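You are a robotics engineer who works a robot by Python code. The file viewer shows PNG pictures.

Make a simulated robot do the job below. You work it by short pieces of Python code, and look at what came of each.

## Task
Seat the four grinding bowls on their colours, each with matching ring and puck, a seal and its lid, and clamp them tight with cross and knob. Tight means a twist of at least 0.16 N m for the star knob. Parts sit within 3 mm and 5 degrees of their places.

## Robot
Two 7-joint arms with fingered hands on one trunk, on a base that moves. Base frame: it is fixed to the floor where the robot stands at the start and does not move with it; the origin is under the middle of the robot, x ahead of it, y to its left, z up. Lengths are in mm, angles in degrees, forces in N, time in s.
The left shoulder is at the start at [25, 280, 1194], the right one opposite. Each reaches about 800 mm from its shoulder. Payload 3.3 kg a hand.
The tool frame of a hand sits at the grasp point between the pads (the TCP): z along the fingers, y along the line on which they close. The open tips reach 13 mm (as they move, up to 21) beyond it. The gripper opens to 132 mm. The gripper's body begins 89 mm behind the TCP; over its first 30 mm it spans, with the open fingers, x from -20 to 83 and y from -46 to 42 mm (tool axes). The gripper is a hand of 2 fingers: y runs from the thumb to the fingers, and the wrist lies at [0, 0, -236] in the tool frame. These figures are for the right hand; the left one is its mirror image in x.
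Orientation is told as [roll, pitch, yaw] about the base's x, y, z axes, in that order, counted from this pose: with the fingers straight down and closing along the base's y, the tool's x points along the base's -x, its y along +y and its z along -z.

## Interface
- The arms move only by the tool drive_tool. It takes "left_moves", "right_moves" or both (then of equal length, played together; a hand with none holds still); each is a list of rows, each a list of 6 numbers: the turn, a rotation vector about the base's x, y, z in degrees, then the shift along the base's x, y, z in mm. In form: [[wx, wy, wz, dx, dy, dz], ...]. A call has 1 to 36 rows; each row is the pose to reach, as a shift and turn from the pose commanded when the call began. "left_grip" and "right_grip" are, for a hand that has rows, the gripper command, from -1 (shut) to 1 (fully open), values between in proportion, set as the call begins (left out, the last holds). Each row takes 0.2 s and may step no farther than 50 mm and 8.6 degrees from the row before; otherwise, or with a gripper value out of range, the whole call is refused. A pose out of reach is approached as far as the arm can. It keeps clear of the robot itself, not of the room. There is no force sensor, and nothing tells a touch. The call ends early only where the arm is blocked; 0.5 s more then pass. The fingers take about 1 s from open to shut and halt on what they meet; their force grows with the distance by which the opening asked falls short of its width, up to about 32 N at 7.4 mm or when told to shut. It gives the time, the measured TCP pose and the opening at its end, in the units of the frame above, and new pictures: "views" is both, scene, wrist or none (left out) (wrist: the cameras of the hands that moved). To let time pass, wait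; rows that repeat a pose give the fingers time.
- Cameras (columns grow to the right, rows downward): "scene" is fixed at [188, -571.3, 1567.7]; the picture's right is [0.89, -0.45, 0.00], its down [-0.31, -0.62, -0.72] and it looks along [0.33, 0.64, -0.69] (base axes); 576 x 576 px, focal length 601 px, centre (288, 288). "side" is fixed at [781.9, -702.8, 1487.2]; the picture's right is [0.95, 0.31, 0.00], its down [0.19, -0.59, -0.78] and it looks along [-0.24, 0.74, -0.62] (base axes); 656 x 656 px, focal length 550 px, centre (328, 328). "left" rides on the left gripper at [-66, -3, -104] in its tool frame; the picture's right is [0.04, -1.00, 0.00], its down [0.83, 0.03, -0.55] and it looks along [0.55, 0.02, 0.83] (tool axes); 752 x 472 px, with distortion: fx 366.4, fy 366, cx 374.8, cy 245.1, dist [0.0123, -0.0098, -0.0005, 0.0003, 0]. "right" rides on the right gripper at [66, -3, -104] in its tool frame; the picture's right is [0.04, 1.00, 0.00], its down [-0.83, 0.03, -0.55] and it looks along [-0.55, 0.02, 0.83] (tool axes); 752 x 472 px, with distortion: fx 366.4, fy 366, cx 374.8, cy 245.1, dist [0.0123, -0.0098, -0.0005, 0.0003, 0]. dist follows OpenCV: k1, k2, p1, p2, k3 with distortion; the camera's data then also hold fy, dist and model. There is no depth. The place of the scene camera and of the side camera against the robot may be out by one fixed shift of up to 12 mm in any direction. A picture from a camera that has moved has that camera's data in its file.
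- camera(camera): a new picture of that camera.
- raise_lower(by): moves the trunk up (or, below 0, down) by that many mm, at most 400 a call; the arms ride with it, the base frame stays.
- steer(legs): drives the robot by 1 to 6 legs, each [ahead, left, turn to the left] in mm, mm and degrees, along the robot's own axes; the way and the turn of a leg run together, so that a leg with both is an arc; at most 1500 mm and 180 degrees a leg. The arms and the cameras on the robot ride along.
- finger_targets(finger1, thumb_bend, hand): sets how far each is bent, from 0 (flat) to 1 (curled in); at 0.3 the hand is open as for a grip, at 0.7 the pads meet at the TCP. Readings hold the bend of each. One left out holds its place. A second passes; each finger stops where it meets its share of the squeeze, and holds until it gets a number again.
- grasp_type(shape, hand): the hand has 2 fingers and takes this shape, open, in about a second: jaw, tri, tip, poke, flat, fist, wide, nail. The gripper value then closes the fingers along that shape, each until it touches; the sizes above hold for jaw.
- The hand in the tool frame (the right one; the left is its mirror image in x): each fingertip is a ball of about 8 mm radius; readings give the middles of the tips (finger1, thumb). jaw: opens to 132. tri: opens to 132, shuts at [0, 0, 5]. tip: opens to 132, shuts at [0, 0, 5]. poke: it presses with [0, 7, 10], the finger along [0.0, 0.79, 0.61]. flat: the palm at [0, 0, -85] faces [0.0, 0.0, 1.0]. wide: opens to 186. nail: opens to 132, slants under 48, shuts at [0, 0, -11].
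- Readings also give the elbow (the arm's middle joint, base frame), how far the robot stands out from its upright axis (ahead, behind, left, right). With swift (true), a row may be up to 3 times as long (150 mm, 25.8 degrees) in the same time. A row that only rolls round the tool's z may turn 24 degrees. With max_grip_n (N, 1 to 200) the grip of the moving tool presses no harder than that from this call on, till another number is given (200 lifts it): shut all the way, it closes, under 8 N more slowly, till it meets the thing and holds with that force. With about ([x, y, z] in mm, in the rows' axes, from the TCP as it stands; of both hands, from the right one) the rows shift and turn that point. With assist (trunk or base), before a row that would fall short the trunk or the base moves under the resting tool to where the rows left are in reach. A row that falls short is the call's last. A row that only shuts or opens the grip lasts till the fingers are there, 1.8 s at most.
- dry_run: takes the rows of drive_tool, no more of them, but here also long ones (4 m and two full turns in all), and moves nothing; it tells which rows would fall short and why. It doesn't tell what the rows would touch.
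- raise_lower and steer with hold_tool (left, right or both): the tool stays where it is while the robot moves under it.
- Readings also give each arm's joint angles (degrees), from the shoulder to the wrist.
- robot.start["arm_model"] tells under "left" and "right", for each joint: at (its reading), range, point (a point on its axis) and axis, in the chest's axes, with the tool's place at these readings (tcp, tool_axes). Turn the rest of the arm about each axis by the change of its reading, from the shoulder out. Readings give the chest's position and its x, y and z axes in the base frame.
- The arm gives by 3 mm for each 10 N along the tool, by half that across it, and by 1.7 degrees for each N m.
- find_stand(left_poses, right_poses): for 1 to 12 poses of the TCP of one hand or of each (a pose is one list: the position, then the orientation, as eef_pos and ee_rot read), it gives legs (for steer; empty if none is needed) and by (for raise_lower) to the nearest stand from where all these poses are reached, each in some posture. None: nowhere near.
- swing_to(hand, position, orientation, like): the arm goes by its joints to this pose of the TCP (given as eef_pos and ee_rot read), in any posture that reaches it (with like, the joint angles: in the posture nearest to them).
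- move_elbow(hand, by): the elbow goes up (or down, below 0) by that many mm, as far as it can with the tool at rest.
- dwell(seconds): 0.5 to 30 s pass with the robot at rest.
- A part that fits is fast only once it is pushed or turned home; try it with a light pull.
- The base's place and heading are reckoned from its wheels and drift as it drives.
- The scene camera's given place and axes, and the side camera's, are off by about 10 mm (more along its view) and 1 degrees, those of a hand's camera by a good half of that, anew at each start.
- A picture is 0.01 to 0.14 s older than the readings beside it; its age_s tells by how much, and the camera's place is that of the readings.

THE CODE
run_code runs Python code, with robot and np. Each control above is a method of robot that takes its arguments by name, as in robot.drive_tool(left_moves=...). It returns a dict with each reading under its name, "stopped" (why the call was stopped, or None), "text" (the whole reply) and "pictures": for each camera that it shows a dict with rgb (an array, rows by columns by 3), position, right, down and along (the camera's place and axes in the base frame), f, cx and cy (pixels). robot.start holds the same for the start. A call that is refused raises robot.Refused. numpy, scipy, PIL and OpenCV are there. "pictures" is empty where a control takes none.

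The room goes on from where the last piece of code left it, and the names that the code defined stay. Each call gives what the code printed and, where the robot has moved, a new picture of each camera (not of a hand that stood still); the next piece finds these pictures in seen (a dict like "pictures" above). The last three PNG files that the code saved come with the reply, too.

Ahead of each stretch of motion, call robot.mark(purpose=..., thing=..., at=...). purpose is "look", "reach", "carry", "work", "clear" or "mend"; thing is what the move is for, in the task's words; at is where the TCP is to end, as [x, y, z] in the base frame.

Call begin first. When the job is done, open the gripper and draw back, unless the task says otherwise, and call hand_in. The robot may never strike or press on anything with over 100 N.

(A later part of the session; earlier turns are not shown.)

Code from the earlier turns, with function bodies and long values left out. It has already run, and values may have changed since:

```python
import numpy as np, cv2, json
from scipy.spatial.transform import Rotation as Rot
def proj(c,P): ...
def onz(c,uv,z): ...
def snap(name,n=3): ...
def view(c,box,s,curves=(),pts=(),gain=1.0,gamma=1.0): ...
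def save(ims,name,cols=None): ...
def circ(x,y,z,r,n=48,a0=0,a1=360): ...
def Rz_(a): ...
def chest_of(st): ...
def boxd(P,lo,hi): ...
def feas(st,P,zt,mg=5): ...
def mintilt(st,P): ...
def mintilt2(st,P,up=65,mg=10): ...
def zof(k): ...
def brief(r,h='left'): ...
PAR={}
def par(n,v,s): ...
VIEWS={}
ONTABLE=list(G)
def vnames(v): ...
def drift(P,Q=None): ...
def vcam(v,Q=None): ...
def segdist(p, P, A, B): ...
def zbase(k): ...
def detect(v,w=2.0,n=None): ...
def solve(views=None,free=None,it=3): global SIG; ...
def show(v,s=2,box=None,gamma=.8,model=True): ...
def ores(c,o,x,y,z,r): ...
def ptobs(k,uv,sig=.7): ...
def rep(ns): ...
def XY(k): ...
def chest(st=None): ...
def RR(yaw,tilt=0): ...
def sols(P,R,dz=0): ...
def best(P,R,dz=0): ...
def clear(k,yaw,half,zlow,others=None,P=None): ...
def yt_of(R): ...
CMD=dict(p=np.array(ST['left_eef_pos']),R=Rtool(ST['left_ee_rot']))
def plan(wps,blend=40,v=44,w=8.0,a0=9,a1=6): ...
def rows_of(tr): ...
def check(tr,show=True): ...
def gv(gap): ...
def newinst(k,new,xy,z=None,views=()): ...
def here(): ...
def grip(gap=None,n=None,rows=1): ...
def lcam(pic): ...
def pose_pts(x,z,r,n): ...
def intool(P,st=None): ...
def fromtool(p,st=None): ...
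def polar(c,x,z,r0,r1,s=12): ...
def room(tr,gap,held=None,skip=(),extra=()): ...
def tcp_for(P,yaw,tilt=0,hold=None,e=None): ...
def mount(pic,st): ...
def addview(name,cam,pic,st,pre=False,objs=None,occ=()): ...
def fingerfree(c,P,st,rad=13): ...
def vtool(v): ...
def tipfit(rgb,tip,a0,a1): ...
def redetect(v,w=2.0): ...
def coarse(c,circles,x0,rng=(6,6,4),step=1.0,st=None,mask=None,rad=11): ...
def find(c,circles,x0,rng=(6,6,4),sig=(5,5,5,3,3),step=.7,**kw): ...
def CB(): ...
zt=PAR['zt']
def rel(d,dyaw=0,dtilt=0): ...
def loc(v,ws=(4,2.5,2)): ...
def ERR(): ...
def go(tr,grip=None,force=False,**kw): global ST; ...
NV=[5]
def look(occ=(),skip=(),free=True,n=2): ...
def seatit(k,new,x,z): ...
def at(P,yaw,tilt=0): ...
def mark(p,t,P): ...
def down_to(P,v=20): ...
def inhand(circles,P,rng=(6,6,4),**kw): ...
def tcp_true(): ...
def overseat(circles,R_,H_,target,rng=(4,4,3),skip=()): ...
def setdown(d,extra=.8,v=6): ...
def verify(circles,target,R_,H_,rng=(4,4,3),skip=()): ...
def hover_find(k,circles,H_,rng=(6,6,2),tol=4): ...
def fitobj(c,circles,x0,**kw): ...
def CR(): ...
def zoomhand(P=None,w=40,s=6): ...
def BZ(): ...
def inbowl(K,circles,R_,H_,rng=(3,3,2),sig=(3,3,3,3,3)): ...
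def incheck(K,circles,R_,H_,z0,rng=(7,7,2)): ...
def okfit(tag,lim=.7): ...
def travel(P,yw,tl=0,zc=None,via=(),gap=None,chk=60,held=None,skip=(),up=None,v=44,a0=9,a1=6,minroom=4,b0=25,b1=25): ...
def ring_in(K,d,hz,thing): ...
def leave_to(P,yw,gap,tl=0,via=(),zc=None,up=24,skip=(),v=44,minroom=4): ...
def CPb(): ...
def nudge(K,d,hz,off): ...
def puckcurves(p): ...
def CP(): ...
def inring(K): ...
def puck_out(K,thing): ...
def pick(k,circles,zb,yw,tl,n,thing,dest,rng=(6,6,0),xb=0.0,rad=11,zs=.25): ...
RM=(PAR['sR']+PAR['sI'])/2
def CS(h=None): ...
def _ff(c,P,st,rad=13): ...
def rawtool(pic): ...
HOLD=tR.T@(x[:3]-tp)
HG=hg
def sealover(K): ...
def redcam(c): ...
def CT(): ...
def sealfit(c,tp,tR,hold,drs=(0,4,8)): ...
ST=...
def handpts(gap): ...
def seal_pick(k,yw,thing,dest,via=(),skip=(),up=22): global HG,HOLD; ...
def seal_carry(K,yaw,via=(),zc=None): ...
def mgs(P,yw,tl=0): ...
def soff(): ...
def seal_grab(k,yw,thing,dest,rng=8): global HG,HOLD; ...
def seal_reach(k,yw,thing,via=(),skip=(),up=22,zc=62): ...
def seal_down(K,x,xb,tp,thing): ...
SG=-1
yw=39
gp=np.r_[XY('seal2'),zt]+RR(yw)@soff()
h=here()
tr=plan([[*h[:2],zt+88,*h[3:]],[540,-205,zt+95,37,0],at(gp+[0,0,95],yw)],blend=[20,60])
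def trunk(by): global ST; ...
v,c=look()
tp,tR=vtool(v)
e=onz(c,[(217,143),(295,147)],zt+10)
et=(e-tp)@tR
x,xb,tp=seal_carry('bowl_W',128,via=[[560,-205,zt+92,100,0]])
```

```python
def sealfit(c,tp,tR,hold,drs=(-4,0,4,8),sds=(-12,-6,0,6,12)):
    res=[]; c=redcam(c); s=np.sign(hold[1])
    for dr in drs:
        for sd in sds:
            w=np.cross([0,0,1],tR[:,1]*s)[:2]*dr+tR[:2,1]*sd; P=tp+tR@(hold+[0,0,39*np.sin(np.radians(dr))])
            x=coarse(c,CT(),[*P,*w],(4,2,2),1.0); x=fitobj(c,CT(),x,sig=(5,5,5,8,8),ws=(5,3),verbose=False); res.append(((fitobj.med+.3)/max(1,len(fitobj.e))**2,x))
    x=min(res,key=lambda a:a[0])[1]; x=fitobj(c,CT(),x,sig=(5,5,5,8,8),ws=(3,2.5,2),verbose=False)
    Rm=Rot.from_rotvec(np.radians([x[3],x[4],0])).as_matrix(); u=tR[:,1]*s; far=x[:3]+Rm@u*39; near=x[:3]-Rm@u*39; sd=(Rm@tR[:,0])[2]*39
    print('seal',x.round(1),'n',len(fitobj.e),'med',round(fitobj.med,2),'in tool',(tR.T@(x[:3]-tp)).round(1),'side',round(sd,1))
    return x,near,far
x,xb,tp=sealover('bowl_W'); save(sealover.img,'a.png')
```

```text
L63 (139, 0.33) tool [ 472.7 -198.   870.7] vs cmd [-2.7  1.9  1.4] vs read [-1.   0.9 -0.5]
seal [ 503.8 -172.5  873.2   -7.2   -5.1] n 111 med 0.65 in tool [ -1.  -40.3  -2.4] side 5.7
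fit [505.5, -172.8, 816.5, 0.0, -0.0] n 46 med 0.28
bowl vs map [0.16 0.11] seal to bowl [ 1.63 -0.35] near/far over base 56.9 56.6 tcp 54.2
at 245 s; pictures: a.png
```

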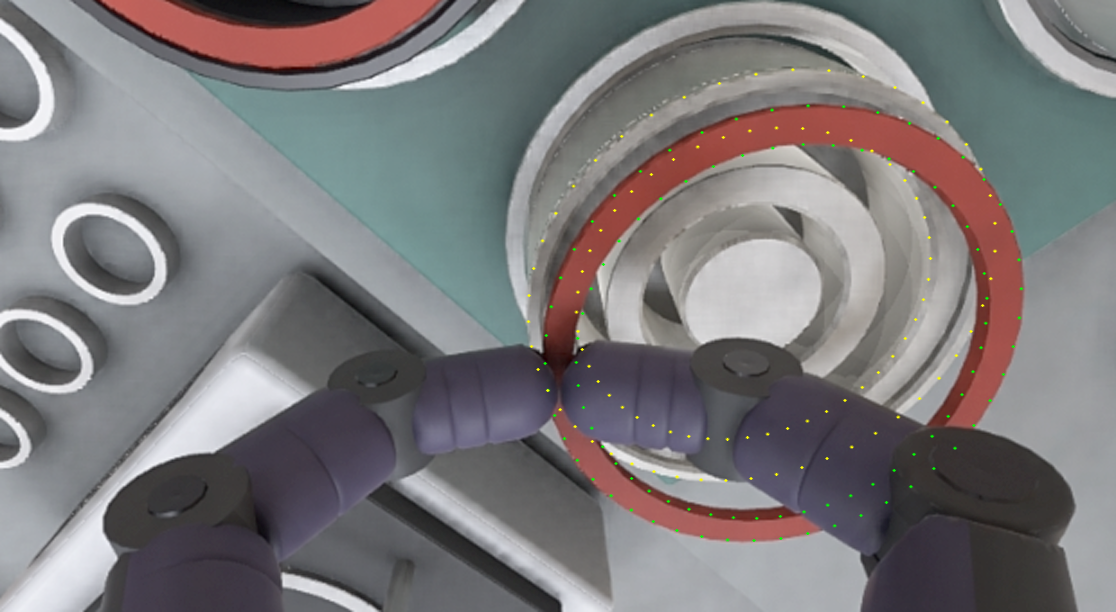

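```python
d=np.r_[xb[:2]-x[:2],xb[2]+39.3-tp[2]]
go(plan([rel([d[0],d[1],-4],0,6),rel(d,0,6)],blend=1.5,v=5,a0=2.5,a1=1.5,w=4)); x,xb,tp=sealover('bowl_W')
if np.linalg.norm(xb[:2]-x[:2])>1.1: go(np.array([rel(np.r_[(xb[:2]-x[:2])*.8,0])]),force=True); x,xb,tp=sealover('bowl_W')
save(sealover.img,'a.png'); assert np.linalg.norm(xb[:2]-x[:2])<1.3
mark('clear','seal for the zirconia bowl',CMD['p']); grip(18); x,xb,tp=sealover('bowl_W')
save(view(vcam(VIEWS[f'L{NV[0]}']),(340,50,690,350),2.4,gamma=.9),'a.png')
```

```text
t 246.4 n 5 pos [474.9, -198.0, 855.9] err [0.9 0.1 0.2] [0.2 0.1 0.1] gap 1.1 [[7.1, -10.5], [-9.3, -12.1]] q [76, 28, -106, 81, -67, -4, 80] Ev 34 cz 1321.7
L64 (111, 0.55) tool [ 474.5 -198.   855.2] vs cmd [-2.5  2.3  0.8] vs read [-0.4  0.  -0.7]
seal [ 505.8 -172.6  857.7   -2.9   -2.2] n 81 med 0.28 in tool [ -0.9 -40.3  -2.3] side -1.8
fit [505.7, -172.9, 816.5, 0.0, -0.0] n 57 med 0.4
bowl vs map [0.37 0.09] seal to bowl [-0.13 -0.22] near/far over base 41.1 41.2 tcp 38.7
t 247.6 n 1 pos [474.9, -198.0, 856.1] err [0.7 0.2 0.5] [0.2 0.1 0.1] gap 17.2 [[17.2, -11.0], [-16.7, -12.2]] q [76, 28, -106, 81, -67, -4, 80] Ev 34 cz 1321.7
L65 (117, 0.59) tool [ 474.5 -198.   855.3] vs cmd [-2.5  2.4  0.9] vs read [-0.4  0.  -0.8]
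seal [ 505.8 -172.6  855.2   -0.3    0.1] n 98 med 0.3 in tool [ -0.7 -40.2   0.2] side -4.1
fit [505.7, -172.8, 816.5, -0.0, 0.0] n 74 med 0.29
bowl vs map [0.43 0.11] seal to bowl [-0.02 -0.26] near/far over base 38.8 38.6 tcp 38.8
at 248 s; pictures: scene, left, side, a.png
```

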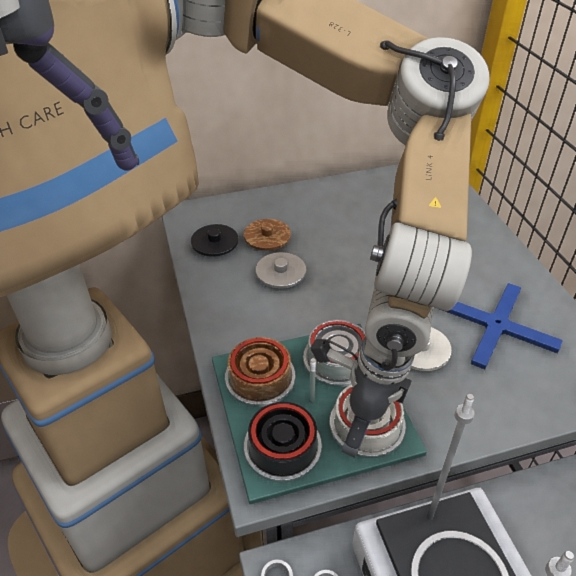

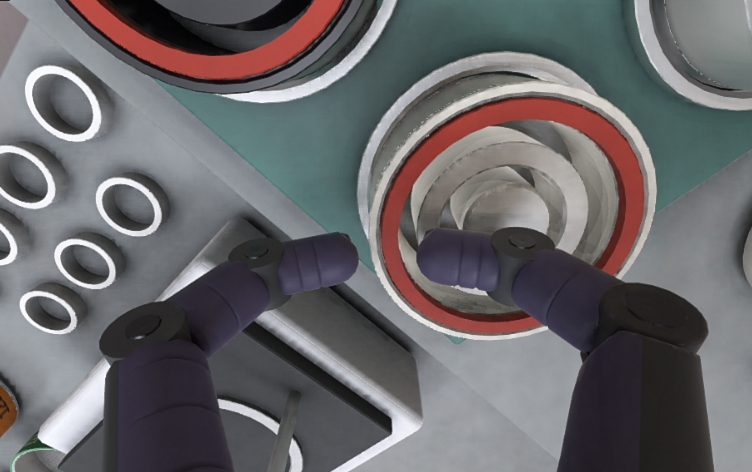

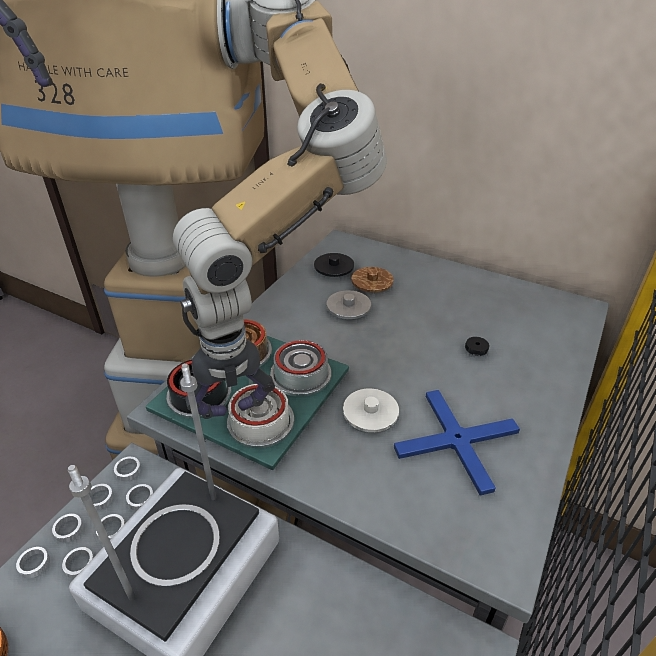

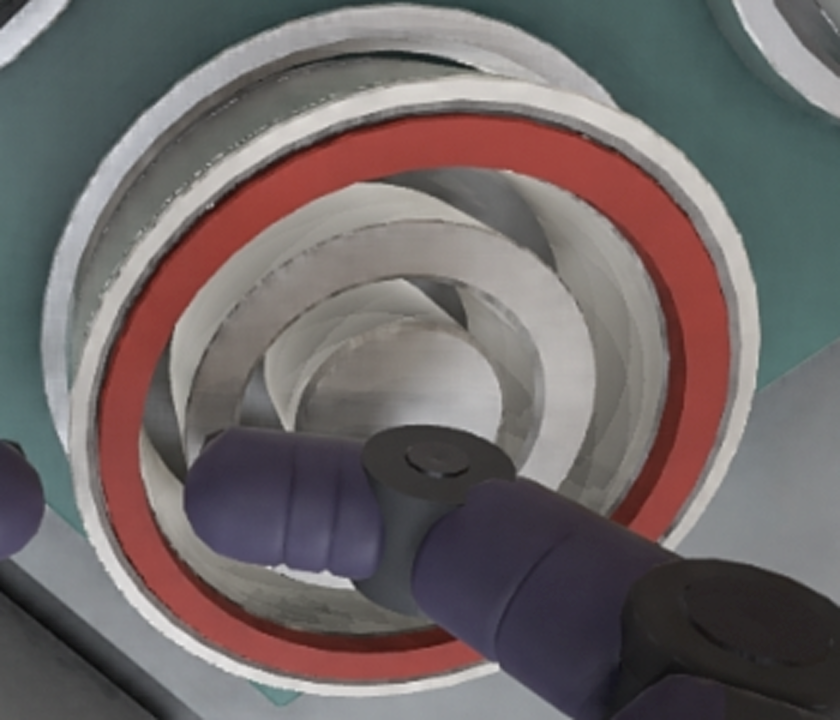

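```python
def CL(): return [(PAR['lH'],PAR['lR']-.2,0),(PAR['lK'],10.7,0)]
k='lid_w'; b=XY(k); yw=90; mark('reach','zirconia lid',[*b,zt+26])
h=here(); tr=plan([[*h[:2],zt+88,*h[3:]],[590,-150,zt+100,108,0]],blend=20,a1=8); print(room(tr[1:],18,skip=['bowl_W','seat_w'])); go(tr)
ST=robot.grasp_type(shape='jaw',hand='left')
tr=plan([at([*b,zt+85],yw),at([*b,zt+48],yw)],blend=30,v=20); print(room(tr,100)); go(tr,grip=gv(42),max_grip_n=32)
print(ST['left_finger_gap'])
```

```text
{'bowl_K': 43, 'seat_k': 58, 'post': 58, 'bowl_S': 74}
t 249.6 n 8 pos [588.6, -148.2, 902.8] err [ 1.2 -0.3 -0.2] [0.1 0.1 0.1] gap 17.0 [[17.2, -11.0], [-16.7, -12.2]] q [84, 52, -109, 102, -68, -9, 55] Ev 131 cz 1321.4
{'lid_w': 24, 'bowl_S': 26, 'bowl_W': 27, 'seat_s': 28}
t 253.0 n 9 pos [665.1, -85.7, 849.9] err [ 1.1 -0.5  0. ] [0.1 0.  0.2] gap 38.6 [[26.9, 6.4], [-28.8, 4.9]] q [76, 65, -113, 98, -55, -10, 19] Ev 199 cz 1321.4
38.6
at 253 s; pictures: scene, left, side
```

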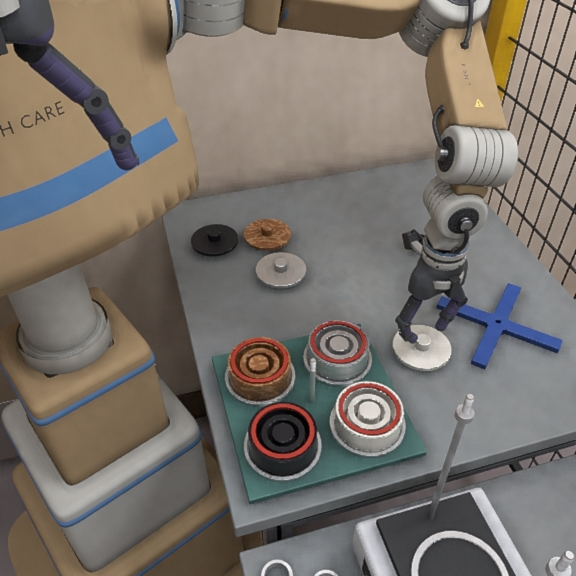

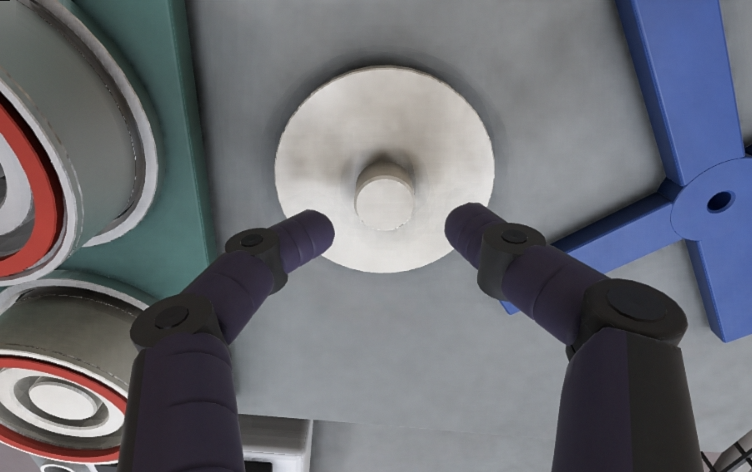

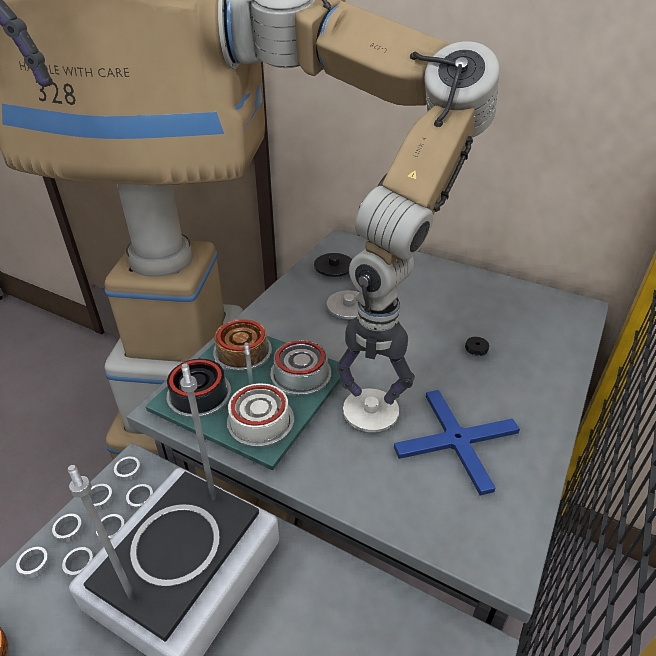

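```python
VC=f'L{NV[0]+1}'
HOLD=pick(k,CL(),21.3,yw,0,18,'zirconia lid',[*XY('bowl_W'),zt+78],rad=9.5); im1=view(inhand.c,(220,50,560,340),2.2,fitobj.curves)
def lidover(K):
    P=tcp_true()+CMD['R']@HOLD; v,c=look(occ=[(P[:2],P[2]+5,P[2]+12,47)]); tp,tR=vtool(v)
    xs=find(c,[(PAR['tH'],PAR['tR'],0)],[*XY('seat_'+K[-1].lower()),zt,0,0],rng=(1,1,0),step=.5,sig=(1,1,.05,.05,.05),st=v['st'],verbose=False); cs=[(a,(255,0,0)) for a in fitobj.curves]; ns=len(fitobj.e)
    sh=xs[:2]-XY('seat_'+K[-1].lower())
    x=find(c,CL(),[*(tp+tR@HOLD),0,0],rng=(2.5,2.5,1.5),step=.5,sig=(3,3,1.5,2,2),rad=9.5)
    tgt=XY(K)+sh*.6; d=np.r_[tgt,BZ()+36.7]-x[:3]
    print('hold',(tR.T@(x[:3]-tp)).round(2),'seat shift',sh.round(2),ns,'to go',d.round(2),'lid over bowl base',round(x[2]-BZ(),1))
    lidover.img=view(c,(200,20,580,350),2.2,fitobj.curves+cs+[(circ(*XY(K),BZ()+41.1,45.66),(255,255,0))],gamma=.8); return x,d
K='bowl_W'; yaw=90
travel(tcp_for([*XY(K),BZ()+47],yaw)[:3],yaw,zc=zt+102,chk=22,held=(HOLD,46,11),skip=[k,K,'seat_w'],v=34,a0=6,a1=4,b1=12); ONTABLE.remove(k)
x,d=lidover(K); save([im1,lidover.img],'a.png')
```

```text
L66 (109, 0.59) tool [664.1 -86.2 850. ] vs cmd [-2.4  1.1  1.3] vs read [-1.  -0.5  0.1]
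fit [664.0, -84.9, 801.7, 0.1, 0.0] n 98 med 0.26
moved [0.1 0.3]
t 254.1 n 3 pos [664.3, -83.7, 827.1] err [ 0.4  0.4 -0.7] [0.1 0.  0.2] gap 40.2 [[28.2, 6.2], [-28.8, 4.9]] q [74, 62, -117, 94, -50, -10, 18] Ev 189 cz 1320.8
L67 (39, 1.63) tool [664.9 -84.1 827.7] vs cmd [-1.6  1.9  0.9] vs read [ 0.6 -0.4  0.6]
fit [666.1, -84.8, 801.4, 0.5, 0.0] n 102 med 0.45
trim [ 1.29 -0.74 -0.16]
t 254.7 n 1 pos [665.0, -83.5, 827.0] err [-0.5  1.3 -0.5] [0.1 0.  0.2] gap 40.2 [[28.2, 6.2], [-28.8, 4.9]] q [74, 63, -117, 94, -50, -10, 18] Ev 192 cz 1320.8
t 256.1 n 1 pos [664.9, -83.0, 826.9] err [-0.6  1.8 -0.6] [0.2 0.  0.2] gap 19.2 [[17.3, 5.4], [-17.0, 3.5]] q [74, 62, -117, 94, -50, -10, 18] Ev 193 cz 1320.8
fit [665.1, -84.3, 801.7, 0.2, -0.1] n 95 med 0.32
hold [ 1.33 -0.07 25.94]
{'bowl_S': 22, 'bowl_K': 31, 'post': 37, 'seat_s': 41}
t 259.4 n 14 pos [506.1, -173.7, 888.7] err [ 0.9 -2.1 -0.7] [0.1 0.  0.2] gap 18.7 [[17.3, 5.4], [-17.0, 3.5]] q [82, 37, -110, 101, -67, -11, 51] Ev 67 cz 1320.5
L68 (131, 0.41) tool [ 504.6 -172.4  889.5] vs cmd [-2.8  1.1  1. ] vs read [-1.5  1.3  0.8]
fit [504.8, -173.6, 863.5, 0.9, -0.2] n 96 med 0.3
hold [ 1.16 -0.08 25.93] seat shift [ 0.05 -0.02] 35 to go [  0.57   0.61 -10.37] lid over bowl base 47.1
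at 259 s; pictures: scene, left, side, a.png
```

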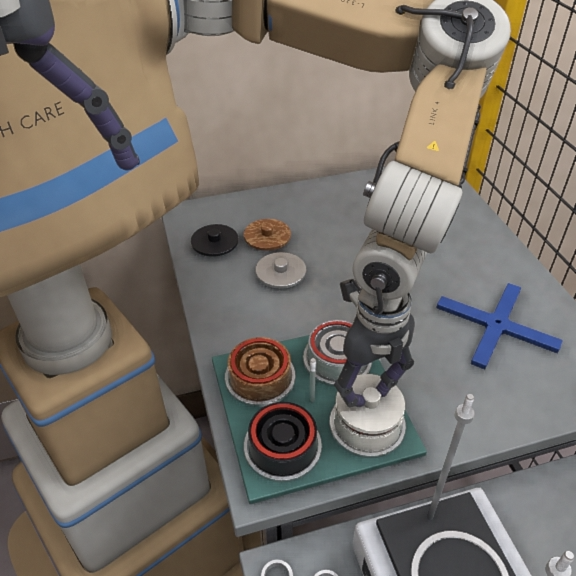

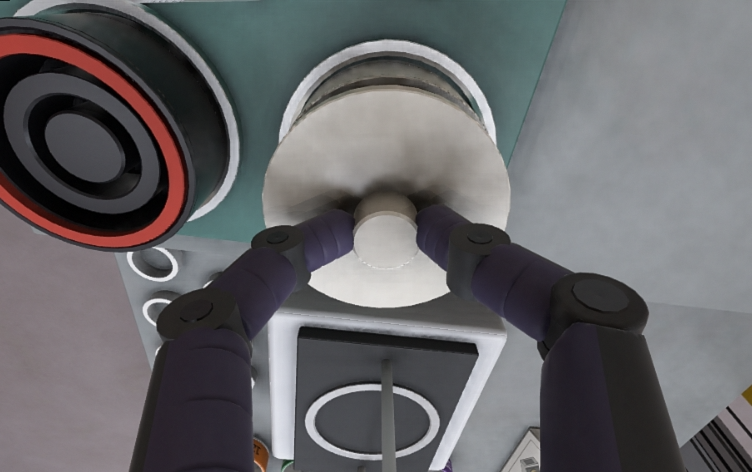

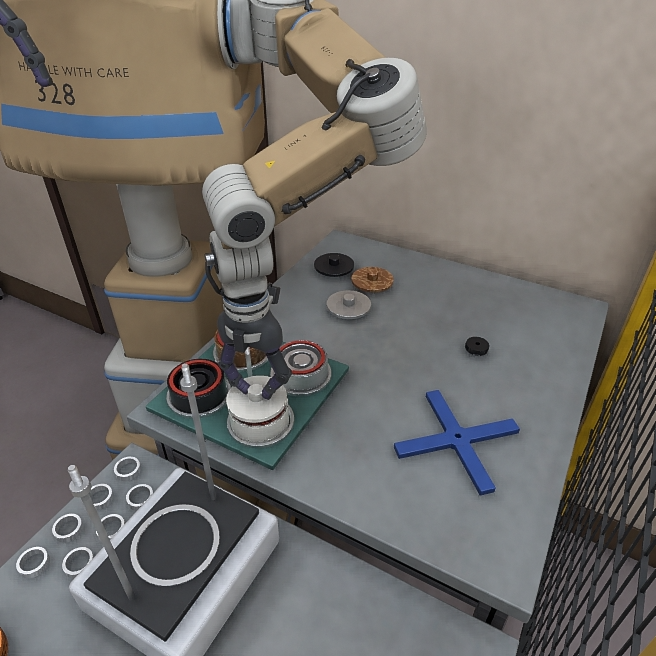

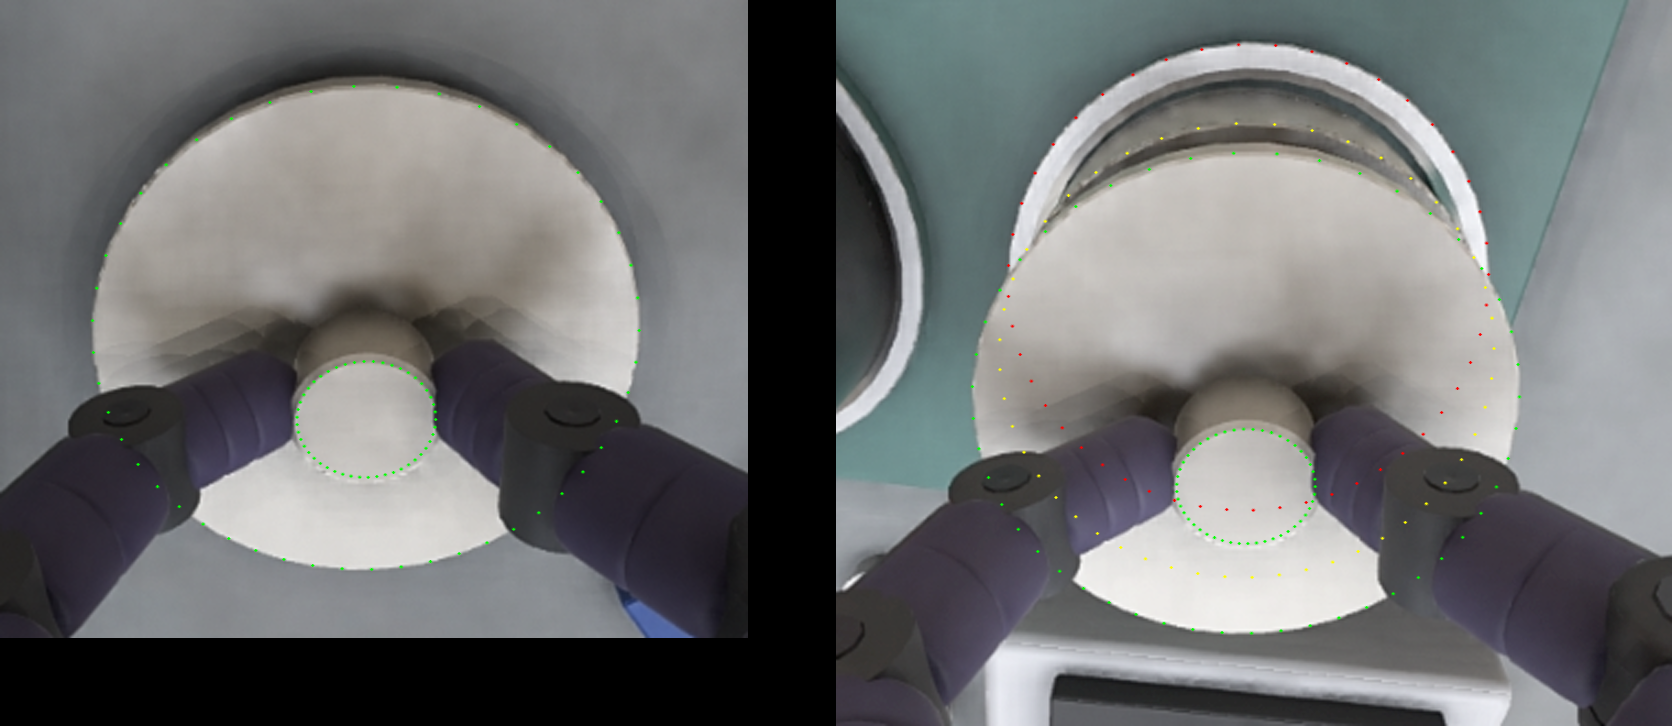

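```python
LIDS={}
def lid_down(K,d,thing):
    global HOLD
    setdown(d,extra=1.5,v=5); x,d2=lidover(K)
    save(lidover.img,'a.png'); assert x[2]-BZ()<39.2,'lid stands high'
    mark('clear',thing,CMD['p']); grip(40); HOLD=CMD['R'].T@(x[:3]-tcp_true()); x,d2=lidover(K); LIDS[K[-1]]=x
    save(lidover.img,'a.png'); return x
x=lid_down('bowl_W',d,'zirconia lid')
ims=[]
for n in('scene','side'):
    c=dict(vcam(VIEWS[n+'0']),rgb=snap(n,3)['rgb']); u=proj(c,np.r_[XY('bowl_W'),BZ()+35])[0].round(); ims.append(view(c,(u[0]-45,u[1]-40,u[0]+45,u[1]+40),7,gamma=.9))
save(ims,'b.png')
```

```text
t 260.5 n 4 pos [505.5, -171.2, 879.2] err [-0.2  0.1  1.6] [0.1 0.  0.2] gap 19.0 [[17.3, 5.4], [-17.0, 3.5]] q [81, 37, -110, 100, -66, -12, 50] Ev 67 cz 1320.6
L69 (121, 0.48) tool [ 505.9 -171.3  879.4] vs cmd [-2.2  1.7  2.9] vs read [ 0.4 -0.1  0.2]
fit [505.8, -172.5, 854.0, 0.4, 0.1] n 93 med 0.26
hold [ 1.22  0.07 25.41] seat shift [-0.11 -0.03] 35 to go [-0.54 -0.49 -0.87] lid over bowl base 37.6
t 262.2 n 1 pos [506.5, -171.3, 879.0] err [0.7 0.2 0.9] [0.1 0.  0.2] gap 36.7 [[24.7, 5.0], [-26.3, 4.4]] q [81, 37, -110, 100, -66, -12, 50] Ev 68 cz 1320.6
L70 (119, 0.4) tool [ 505.4 -171.2  878.5] vs cmd [-2.7  1.7  1.9] vs read [-1.1  0.1 -0.5]
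fit [507.3, -172.5, 854.5, 0.5, 0.0] n 97 med 0.34
hold [ 1.3  -1.92 23.97] seat shift [-0.03  0.01] 34 to go [-2.05 -0.47 -1.33] lid over bowl base 38.0
at 262 s; pictures: scene, left, side, a.png, b.png
```

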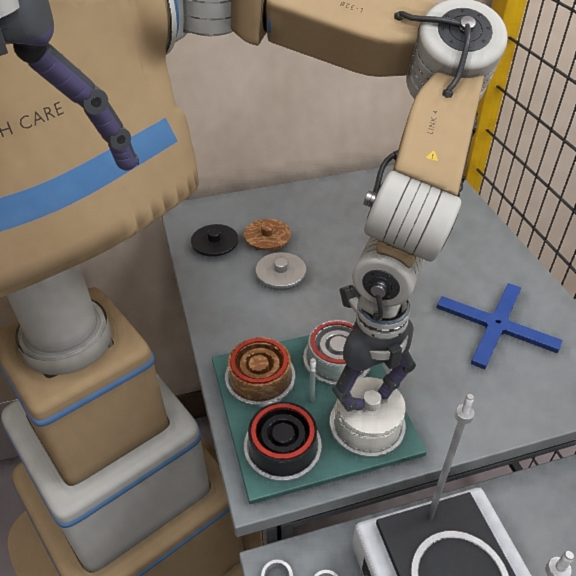

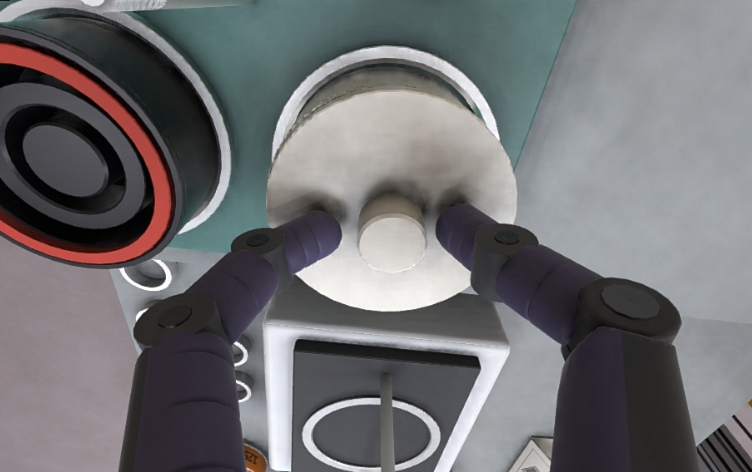

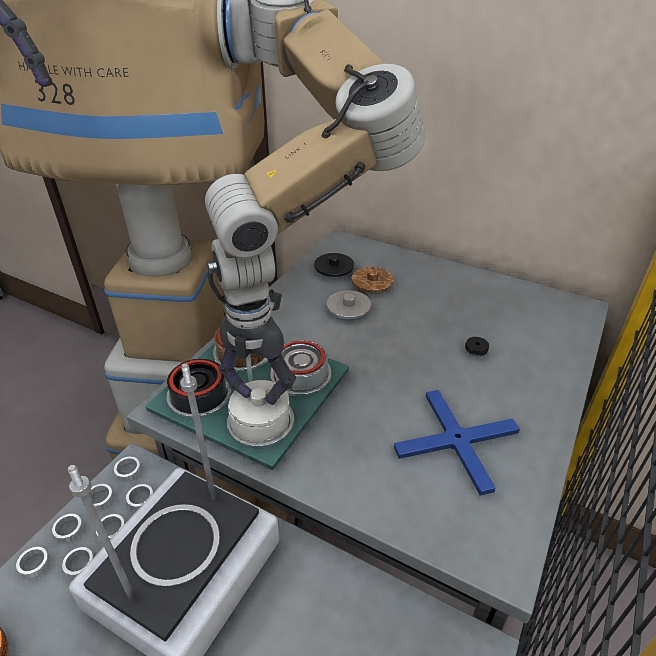

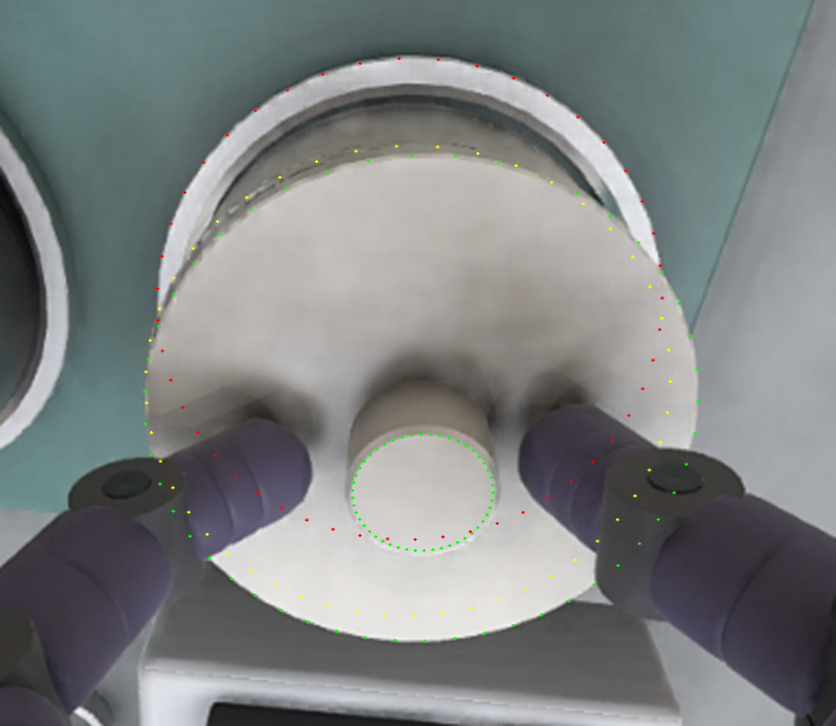

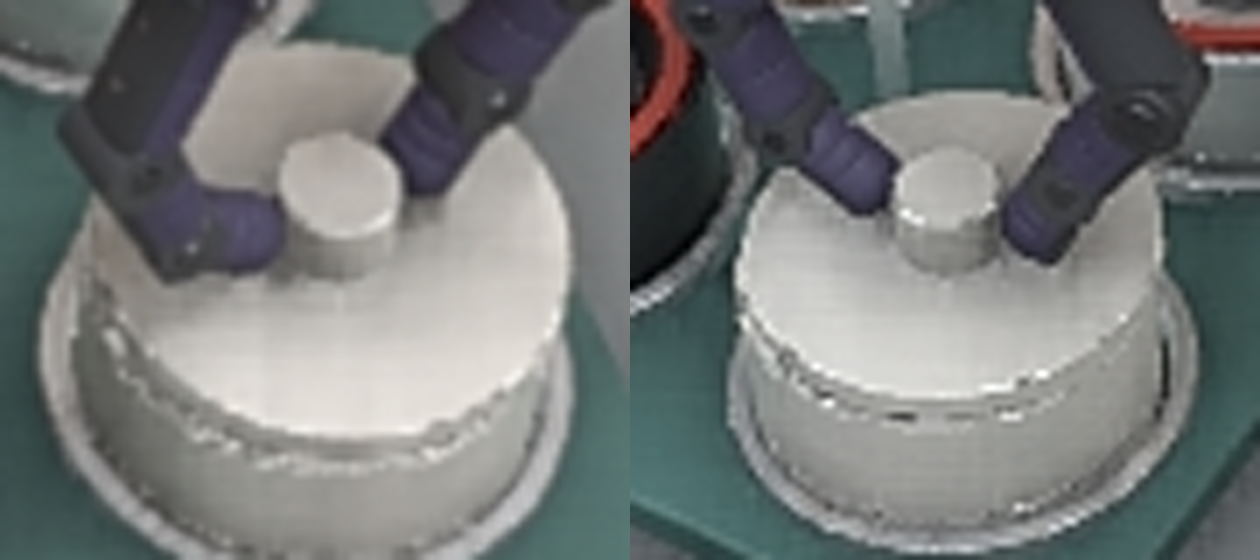

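```python
mark('mend','zirconia lid',CMD['p']+[-2,0,0])
go(np.array([rel([-1,-.2,-.3]),rel([-2,-.45,-.3])]),force=True)
HOLD=np.array([1.3,-1.5,24]); x,d2=lidover('bowl_W'); LIDS['W']=x
```

```text
t 262.8 n 2 pos [504.9, -172.0, 878.1] err [ 1.2 -0.2  0.2] [0.1 0.  0.2] gap 42.5 [[28.7, 4.9], [-31.1, 5.3]] q [81, 37, -110, 100, -66, -12, 50] Ev 65 cz 1320.9
L71 (121, 0.4) tool [ 504.5 -171.7  879. ] vs cmd [-1.6  1.7  2.7] vs read [-0.4  0.3  0.9]
fit [507.1, -172.4, 854.4, 0.4, 0.1] n 93 med 0.27
hold [ 0.67 -2.58 24.59] seat shift [-0.14 -0.03] 35 to go [-1.87 -0.59 -1.24] lid over bowl base 37.9
at 263 s; pictures: scene, left, side
```

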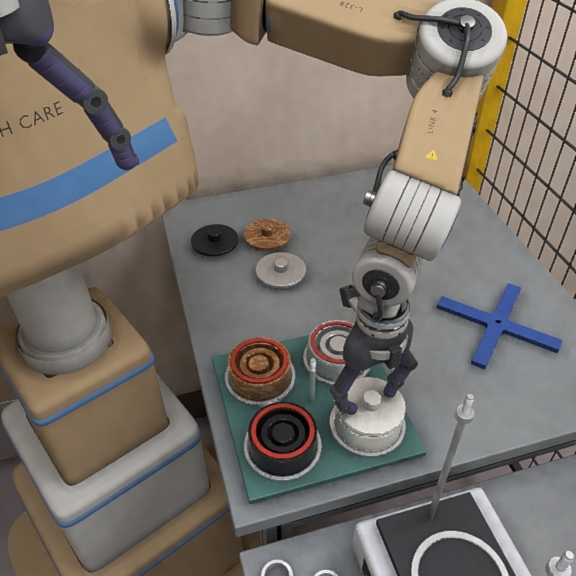

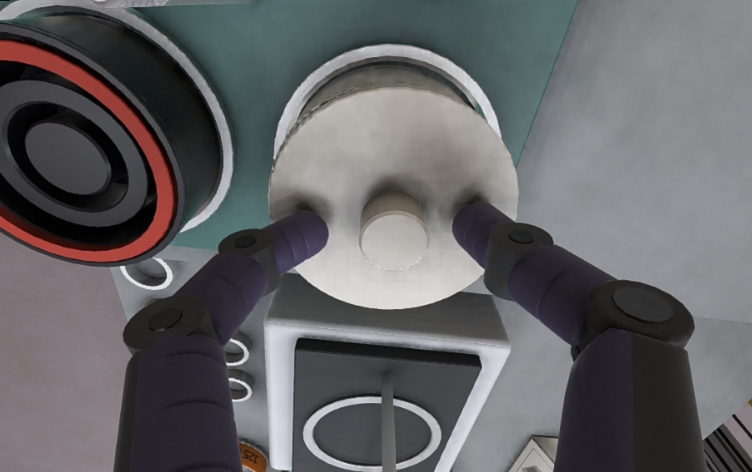

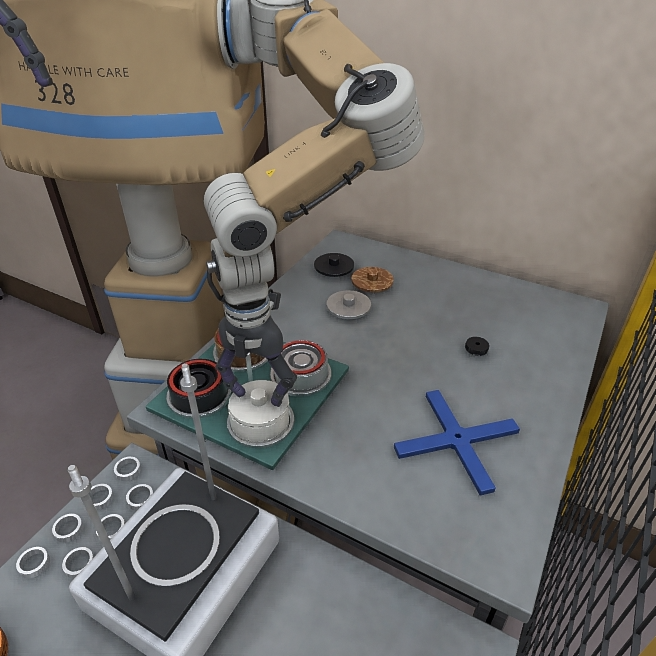

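```python
def lidplaced(k,K,x):
    n='lid_'+K[-1]; par(n+'.x',x[0],1);par(n+'.y',x[1],1);par(n+'.z',x[2]-zt,.7); ONTABLE.append(n); ONTABLE.remove(K); HID.append(K)
HID=[]; lidplaced('lid_w','bowl_W',x)
mark('clear','zirconia lid',CMD['p']+[0,0,62]); trunk(62)
k='lid_s'; b=XY(k); yw=60; mark('reach','steel lid',[*b,zt+27])
tr=plan([[565,-60,zt+125,80,0],at([b[0]+8,b[1]-25,zt+75],yw),at([*b,zt+46],yw)],blend=[60,35]); print(room(tr,42)); go(tr)
HOLD=pick(k,CL(),22.2,yw,0,14,'steel lid',[*XY('bowl_S'),zt+80],rad=9.5)
K='bowl_S'; yaw=60
h=here(); end=tcp_for([*XY(K),BZ()+47],yaw)
tr=plan([[h[0]+3,h[1]-4,zt+62,yw,0],[545,60,zt+102,yaw,0],[*end[:2],zt+102,yaw,0],end],blend=[18,40,12],v=34,a0=6,a1=4)
rm=room(tr,22,(HOLD,46,11),skip=[k]); print(rm); assert min(rm.values())>4; go(tr); ONTABLE.remove(k)
x,d=lidover(K); save(lidover.img,'a.png')
```

```text
trunk None [-1.  -0.2 61.5] [0.0, -0.2, 90.2] [167.5, 109.4, 1382.4] [-665.0, 96.0]
{'lid_s': 13, 'post': 38, 'bowl_S': 44, 'lid_W': 45}
t 267.5 n 15 pos [546.8, 183.0, 847.0] err [ 0.4  0.1 -0.9] [ 0.3  0.2 -0.2] gap 40.0 [[28.7, 4.9], [-28.5, 5.4]] q [16, 77, -111, 123, 6, -46, -42] Ev 326 cz 1384.1
L72 (57, 0.3) tool [546.2 181.6 847.5] vs cmd [-2.5  0.3  1.7] vs read [-0.6 -1.4  0.5]
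fit [546.3, 182.9, 801.7, 0.2, -0.1] n 108 med 0.38
moved [-0.2  0. ]
t 268.4 n 3 pos [546.1, 184.0, 828.1] err [-0.4  0.1 -1.4] [ 0.4  0.2 -0.1] gap 40.0 [[28.7, 4.9], [-28.5, 5.4]] q [19, 74, -115, 119, 7, -44, -40] Ev 314 cz 1382.6
L73 (28, 0.57) tool [546.  183.2 828.6] vs cmd [-2.8  0.6  1.4] vs read [-0.1 -0.8  0.5]
fit [546.3, 183.2, 801.5, 0.3, -0.2] n 108 med 0.46
trim [ 0.31 -0.   -0.04]
t 270.0 n 1 pos [546.6, 183.8, 827.9] err [ 0.2  0.1 -1.2] [ 0.3  0.2 -0.1] gap 19.7 [[16.8, 5.4], [-16.8, 3.7]] q [19, 74, -115, 119, 7, -44, -40] Ev 314 cz 1382.6
fit [546.8, 184.3, 800.0, 0.2, -0.2] n 94 med 0.31
hold [ 0.15  0.04 27.08]
{'bowl_S': 6, 'lid_a': 16, 'bowl_A': 32, 'lid_W': 33}
t 273.3 n 15 pos [530.9, -49.9, 889.9] err [ 1.6 -0.1 -0.6] [ 0.3 -0.2 -0. ] gap 17.3 [[18.6, 5.6], [-16.3, 5.1]] q [55, 54, -95, 116, -67, -32, 13] Ev 177 cz 1382.0
L74 (270, 0.59) tool [529.1 -48.4 889.9] vs cmd [-2.6  2.5  1.3] vs read [-1.8  1.5  0. ]
fit [528.7, -48.6, 861.2, 0.0, -0.6] n 94 med 0.29
hold [ 0.51  0.25 28.73] seat shift [-0.2  -0.13] 33 to go [ 0.3  -1.38 -8.02] lid over bowl base 44.7
at 273 s; pictures: scene, right, left, side, a.png
```

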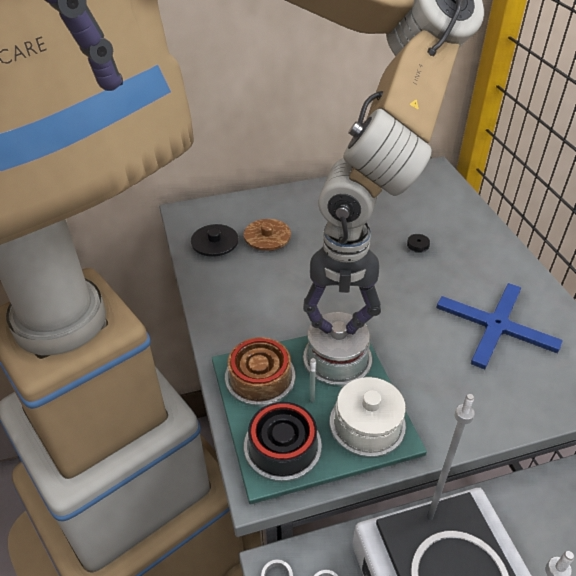

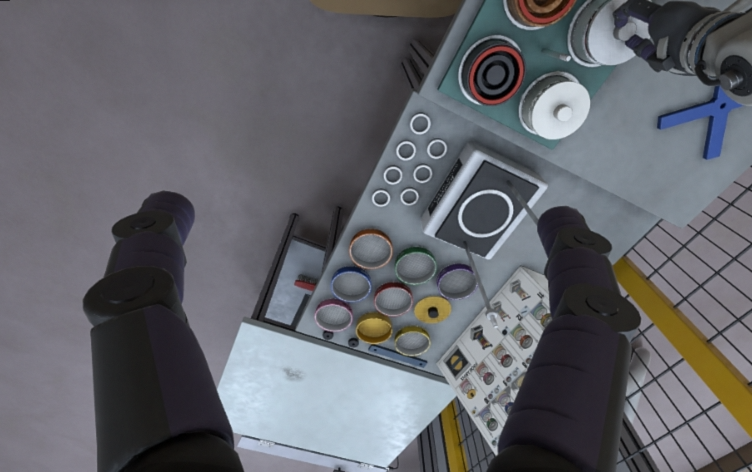

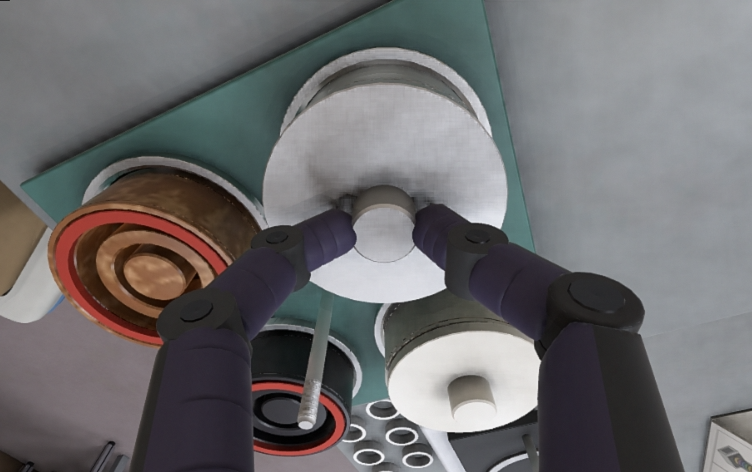

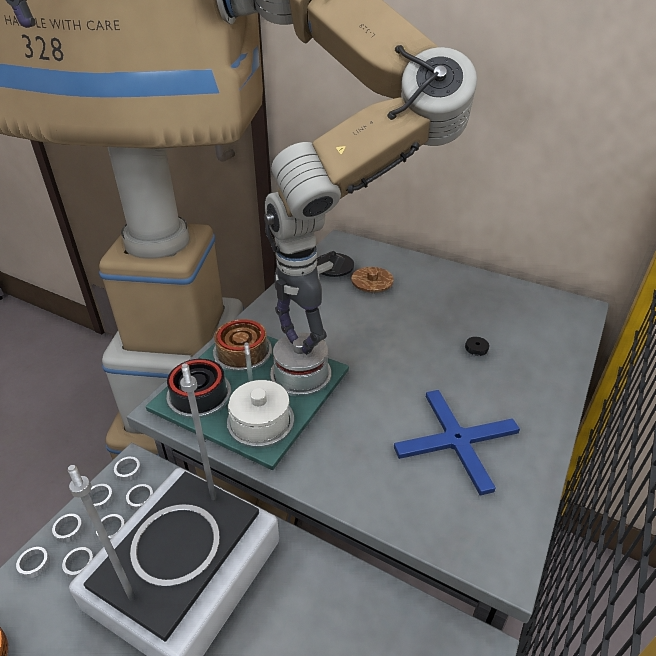

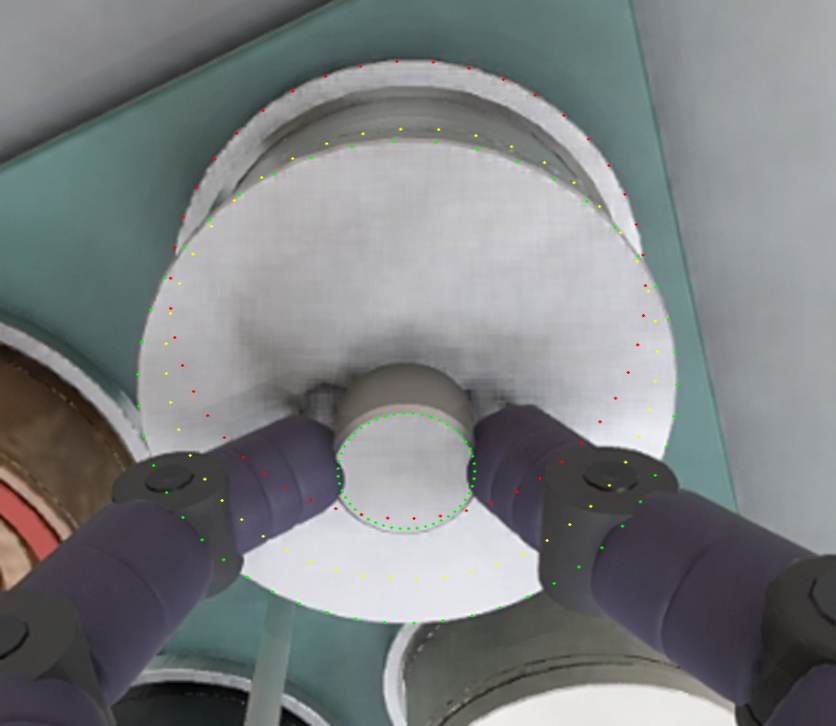

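```python
HOLD=np.array([.5,.25,28.7])
def lid_down(K,d,thing):
    global HOLD
    d=d+CMD['R']@[0,.6,0]+[0,0,.9]
    setdown(d,extra=1.0,v=5); x,d2=lidover(K)
    save(lidover.img,'a.png'); assert x[2]-BZ()<39.0,'lid stands high'
    mark('clear',thing,CMD['p']); grip(38); HOLD=CMD['R'].T@(x[:3]-tcp_true()); x,d2=lidover(K); LIDS[K[-1]]=x
    save(lidover.img,'a.png'); assert x[2]-BZ()<39.0 and np.linalg.norm(d2[:2])<2.4 and np.abs(x[3:]).max()<2
    lidplaced(None,K,x); return lidover.img
im1=lid_down('bowl_S',d,'steel lid')
k='lid_k'; b=XY(k); yw=30; mark('reach','nitride lid',[*b,zt+27])
leave_to([*b,zt+46],yw,40,via=[[545,130,zt+85,45,0]],skip=['lid_S','seat_s'],up=24,zc=zt+62)
HOLD=pick(k,CL(),21.6,yw,0,16,'nitride lid',[*XY('bowl_K'),zt+80],rad=9.5)
K='bowl_K'; yaw=30
h=here(); end=tcp_for([*XY(K),BZ()+48],yaw)
tr=plan([[h[0],h[1]-4,zt+62,yw,0],[490,130,zt+80,yaw,0],[440,50,zt+106,yaw,0],[385,-40,zt+106,yaw,0],[*end[:2],zt+104,yaw,0],end],blend=[18,50,40,40,12],v=36,a0=6,a1=4)
rm=room(tr,22,(HOLD,46,11),skip=[k]); print(rm); assert min(rm.values())>4; go(tr); ONTABLE.remove(k)
x,d=lidover(K); save([im1,lidover.img],'a.png')
```

```text
t 274.3 n 3 pos [529.7, -51.1, 883.0] err [ 0.6 -0.4  0.7] [ 0.4 -0.1  0. ] gap 17.3 [[17.7, 6.0], [-16.3, 5.1]] q [55, 54, -97, 114, -64, -32, 11] Ev 172 cz 1383.4
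L75 (274, 0.65) tool [529.3 -50.1 882.5] vs cmd [-2.1  1.9  2.1] vs read [-0.4  1.  -0.5]
fit [528.7, -50.2, 853.9, 0.2, -0.1] n 92 med 0.24
hold [ 0.58  0.47 28.68] seat shift [-0.16 -0.22] 35 to go [ 0.34  0.15 -0.69] lid over bowl base 37.4
t 275.4 n 1 pos [529.9, -50.9, 882.8] err [ 0.9 -0.2  0.7] [ 0.3 -0.2 -0. ] gap 37.5 [[27.1, 5.1], [-28.1, 4.8]] q [55, 54, -97, 114, -64, -32, 11] Ev 174 cz 1383.4
L76 (276, 0.61) tool [529.4 -49.9 882.4] vs cmd [-2.1  2.1  1.9] vs read [-0.5  1.  -0.4]
fit [528.6, -50.3, 853.9, 0.2, -0.2] n 105 med 0.29
hold [ 0.89  0.51 28.43] seat shift [-0.2  -0.18] 33 to go [ 0.45  0.28 -0.76] lid over bowl base 37.5
{'lid_k': 12, 'lid_a': 39, 'bowl_A': 48, 'post': 65}
t 278.7 n 15 pos [472.3, 318.8, 847.4] err [ 0.6 -0.2 -0.5] [-0.1  0.3 -0.1] gap 38.5 [[28.1, 5.8], [-29.6, 4.3]] q [-15, 59, -121, 114, 63, -44, -106] Ev 378 cz 1381.7
L77 (47, 0.37) tool [472.1 318.9 848. ] vs cmd [-2.   1.7  1.8] vs read [-0.2  0.1  0.6]
fit [471.4, 319.9, 801.9, 0.1, -0.2] n 86 med 0.23
moved [-0.2  0.9]
t 279.8 n 3 pos [470.6, 320.2, 828.7] err [-0.6 -0.   0.5] [ 0.1  0.3 -0.1] gap 38.5 [[28.1, 5.8], [-29.6, 4.3]] q [-14, 57, -120, 109, 58, -44, -101] Ev 376 cz 1381.7
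L78 (42, 0.17) tool [470.2 319.4 829.2] vs cmd [-3.2  1.2  2.7] vs read [-0.4 -0.8  0.5]
fit [471.4, 319.9, 801.8, 0.1, -0.2] n 89 med 0.25
trim [ 1.24  0.55 -1.01]
t 280.3 n 1 pos [471.8, 319.3, 826.5] err [-0.5 -1.1 -1.1] [-0.   0.2 -0.1] gap 38.5 [[28.1, 5.8], [-29.6, 4.3]] q [-14, 57, -120, 109, 58, -44, -100] Ev 374 cz 1381.7
t 281.7 n 1 pos [471.9, 319.2, 826.0] err [-0.4 -1.2 -1.6] [-0.   0.2 -0.1] gap 17.9 [[18.3, 4.6], [-16.3, 4.6]] q [-14, 57, -119, 109, 57, -44, -100] Ev 371 cz 1381.7
fit [471.6, 320.6, 801.0, -0.2, 0.3] n 69 med 0.3
hold [ 0.3   0.35 26.02]
{'bowl_K': 7, 'lid_a': 11, 'post': 22, 'bowl_A': 23}
t 286.5 n 22 pos [386.5, -151.1, 890.0] err [ 1.  -1.  -0.5] [ 0.3  0.2 -0.1] gap 17.5 [[17.5, 4.6], [-16.3, 4.6]] q [73, 17, -113, 96, -63, -19, 6] Ev 4 cz 1381.1
L79 (111, 0.35) tool [ 386.2 -149.3  889.6] vs cmd [-1.6  2.5  1.3] vs read [-0.3  1.8 -0.4]
fit [385.3, -148.9, 864.2, 0.7, -0.9] n 95 med 0.26
hold [ 0.51  0.7  25.47] seat shift [-0.03 -0.15] 34 to go [ -0.27  -1.1  -10.99] lid over bowl base 47.7
at 286 s; pictures: scene, left, side, a.png
```

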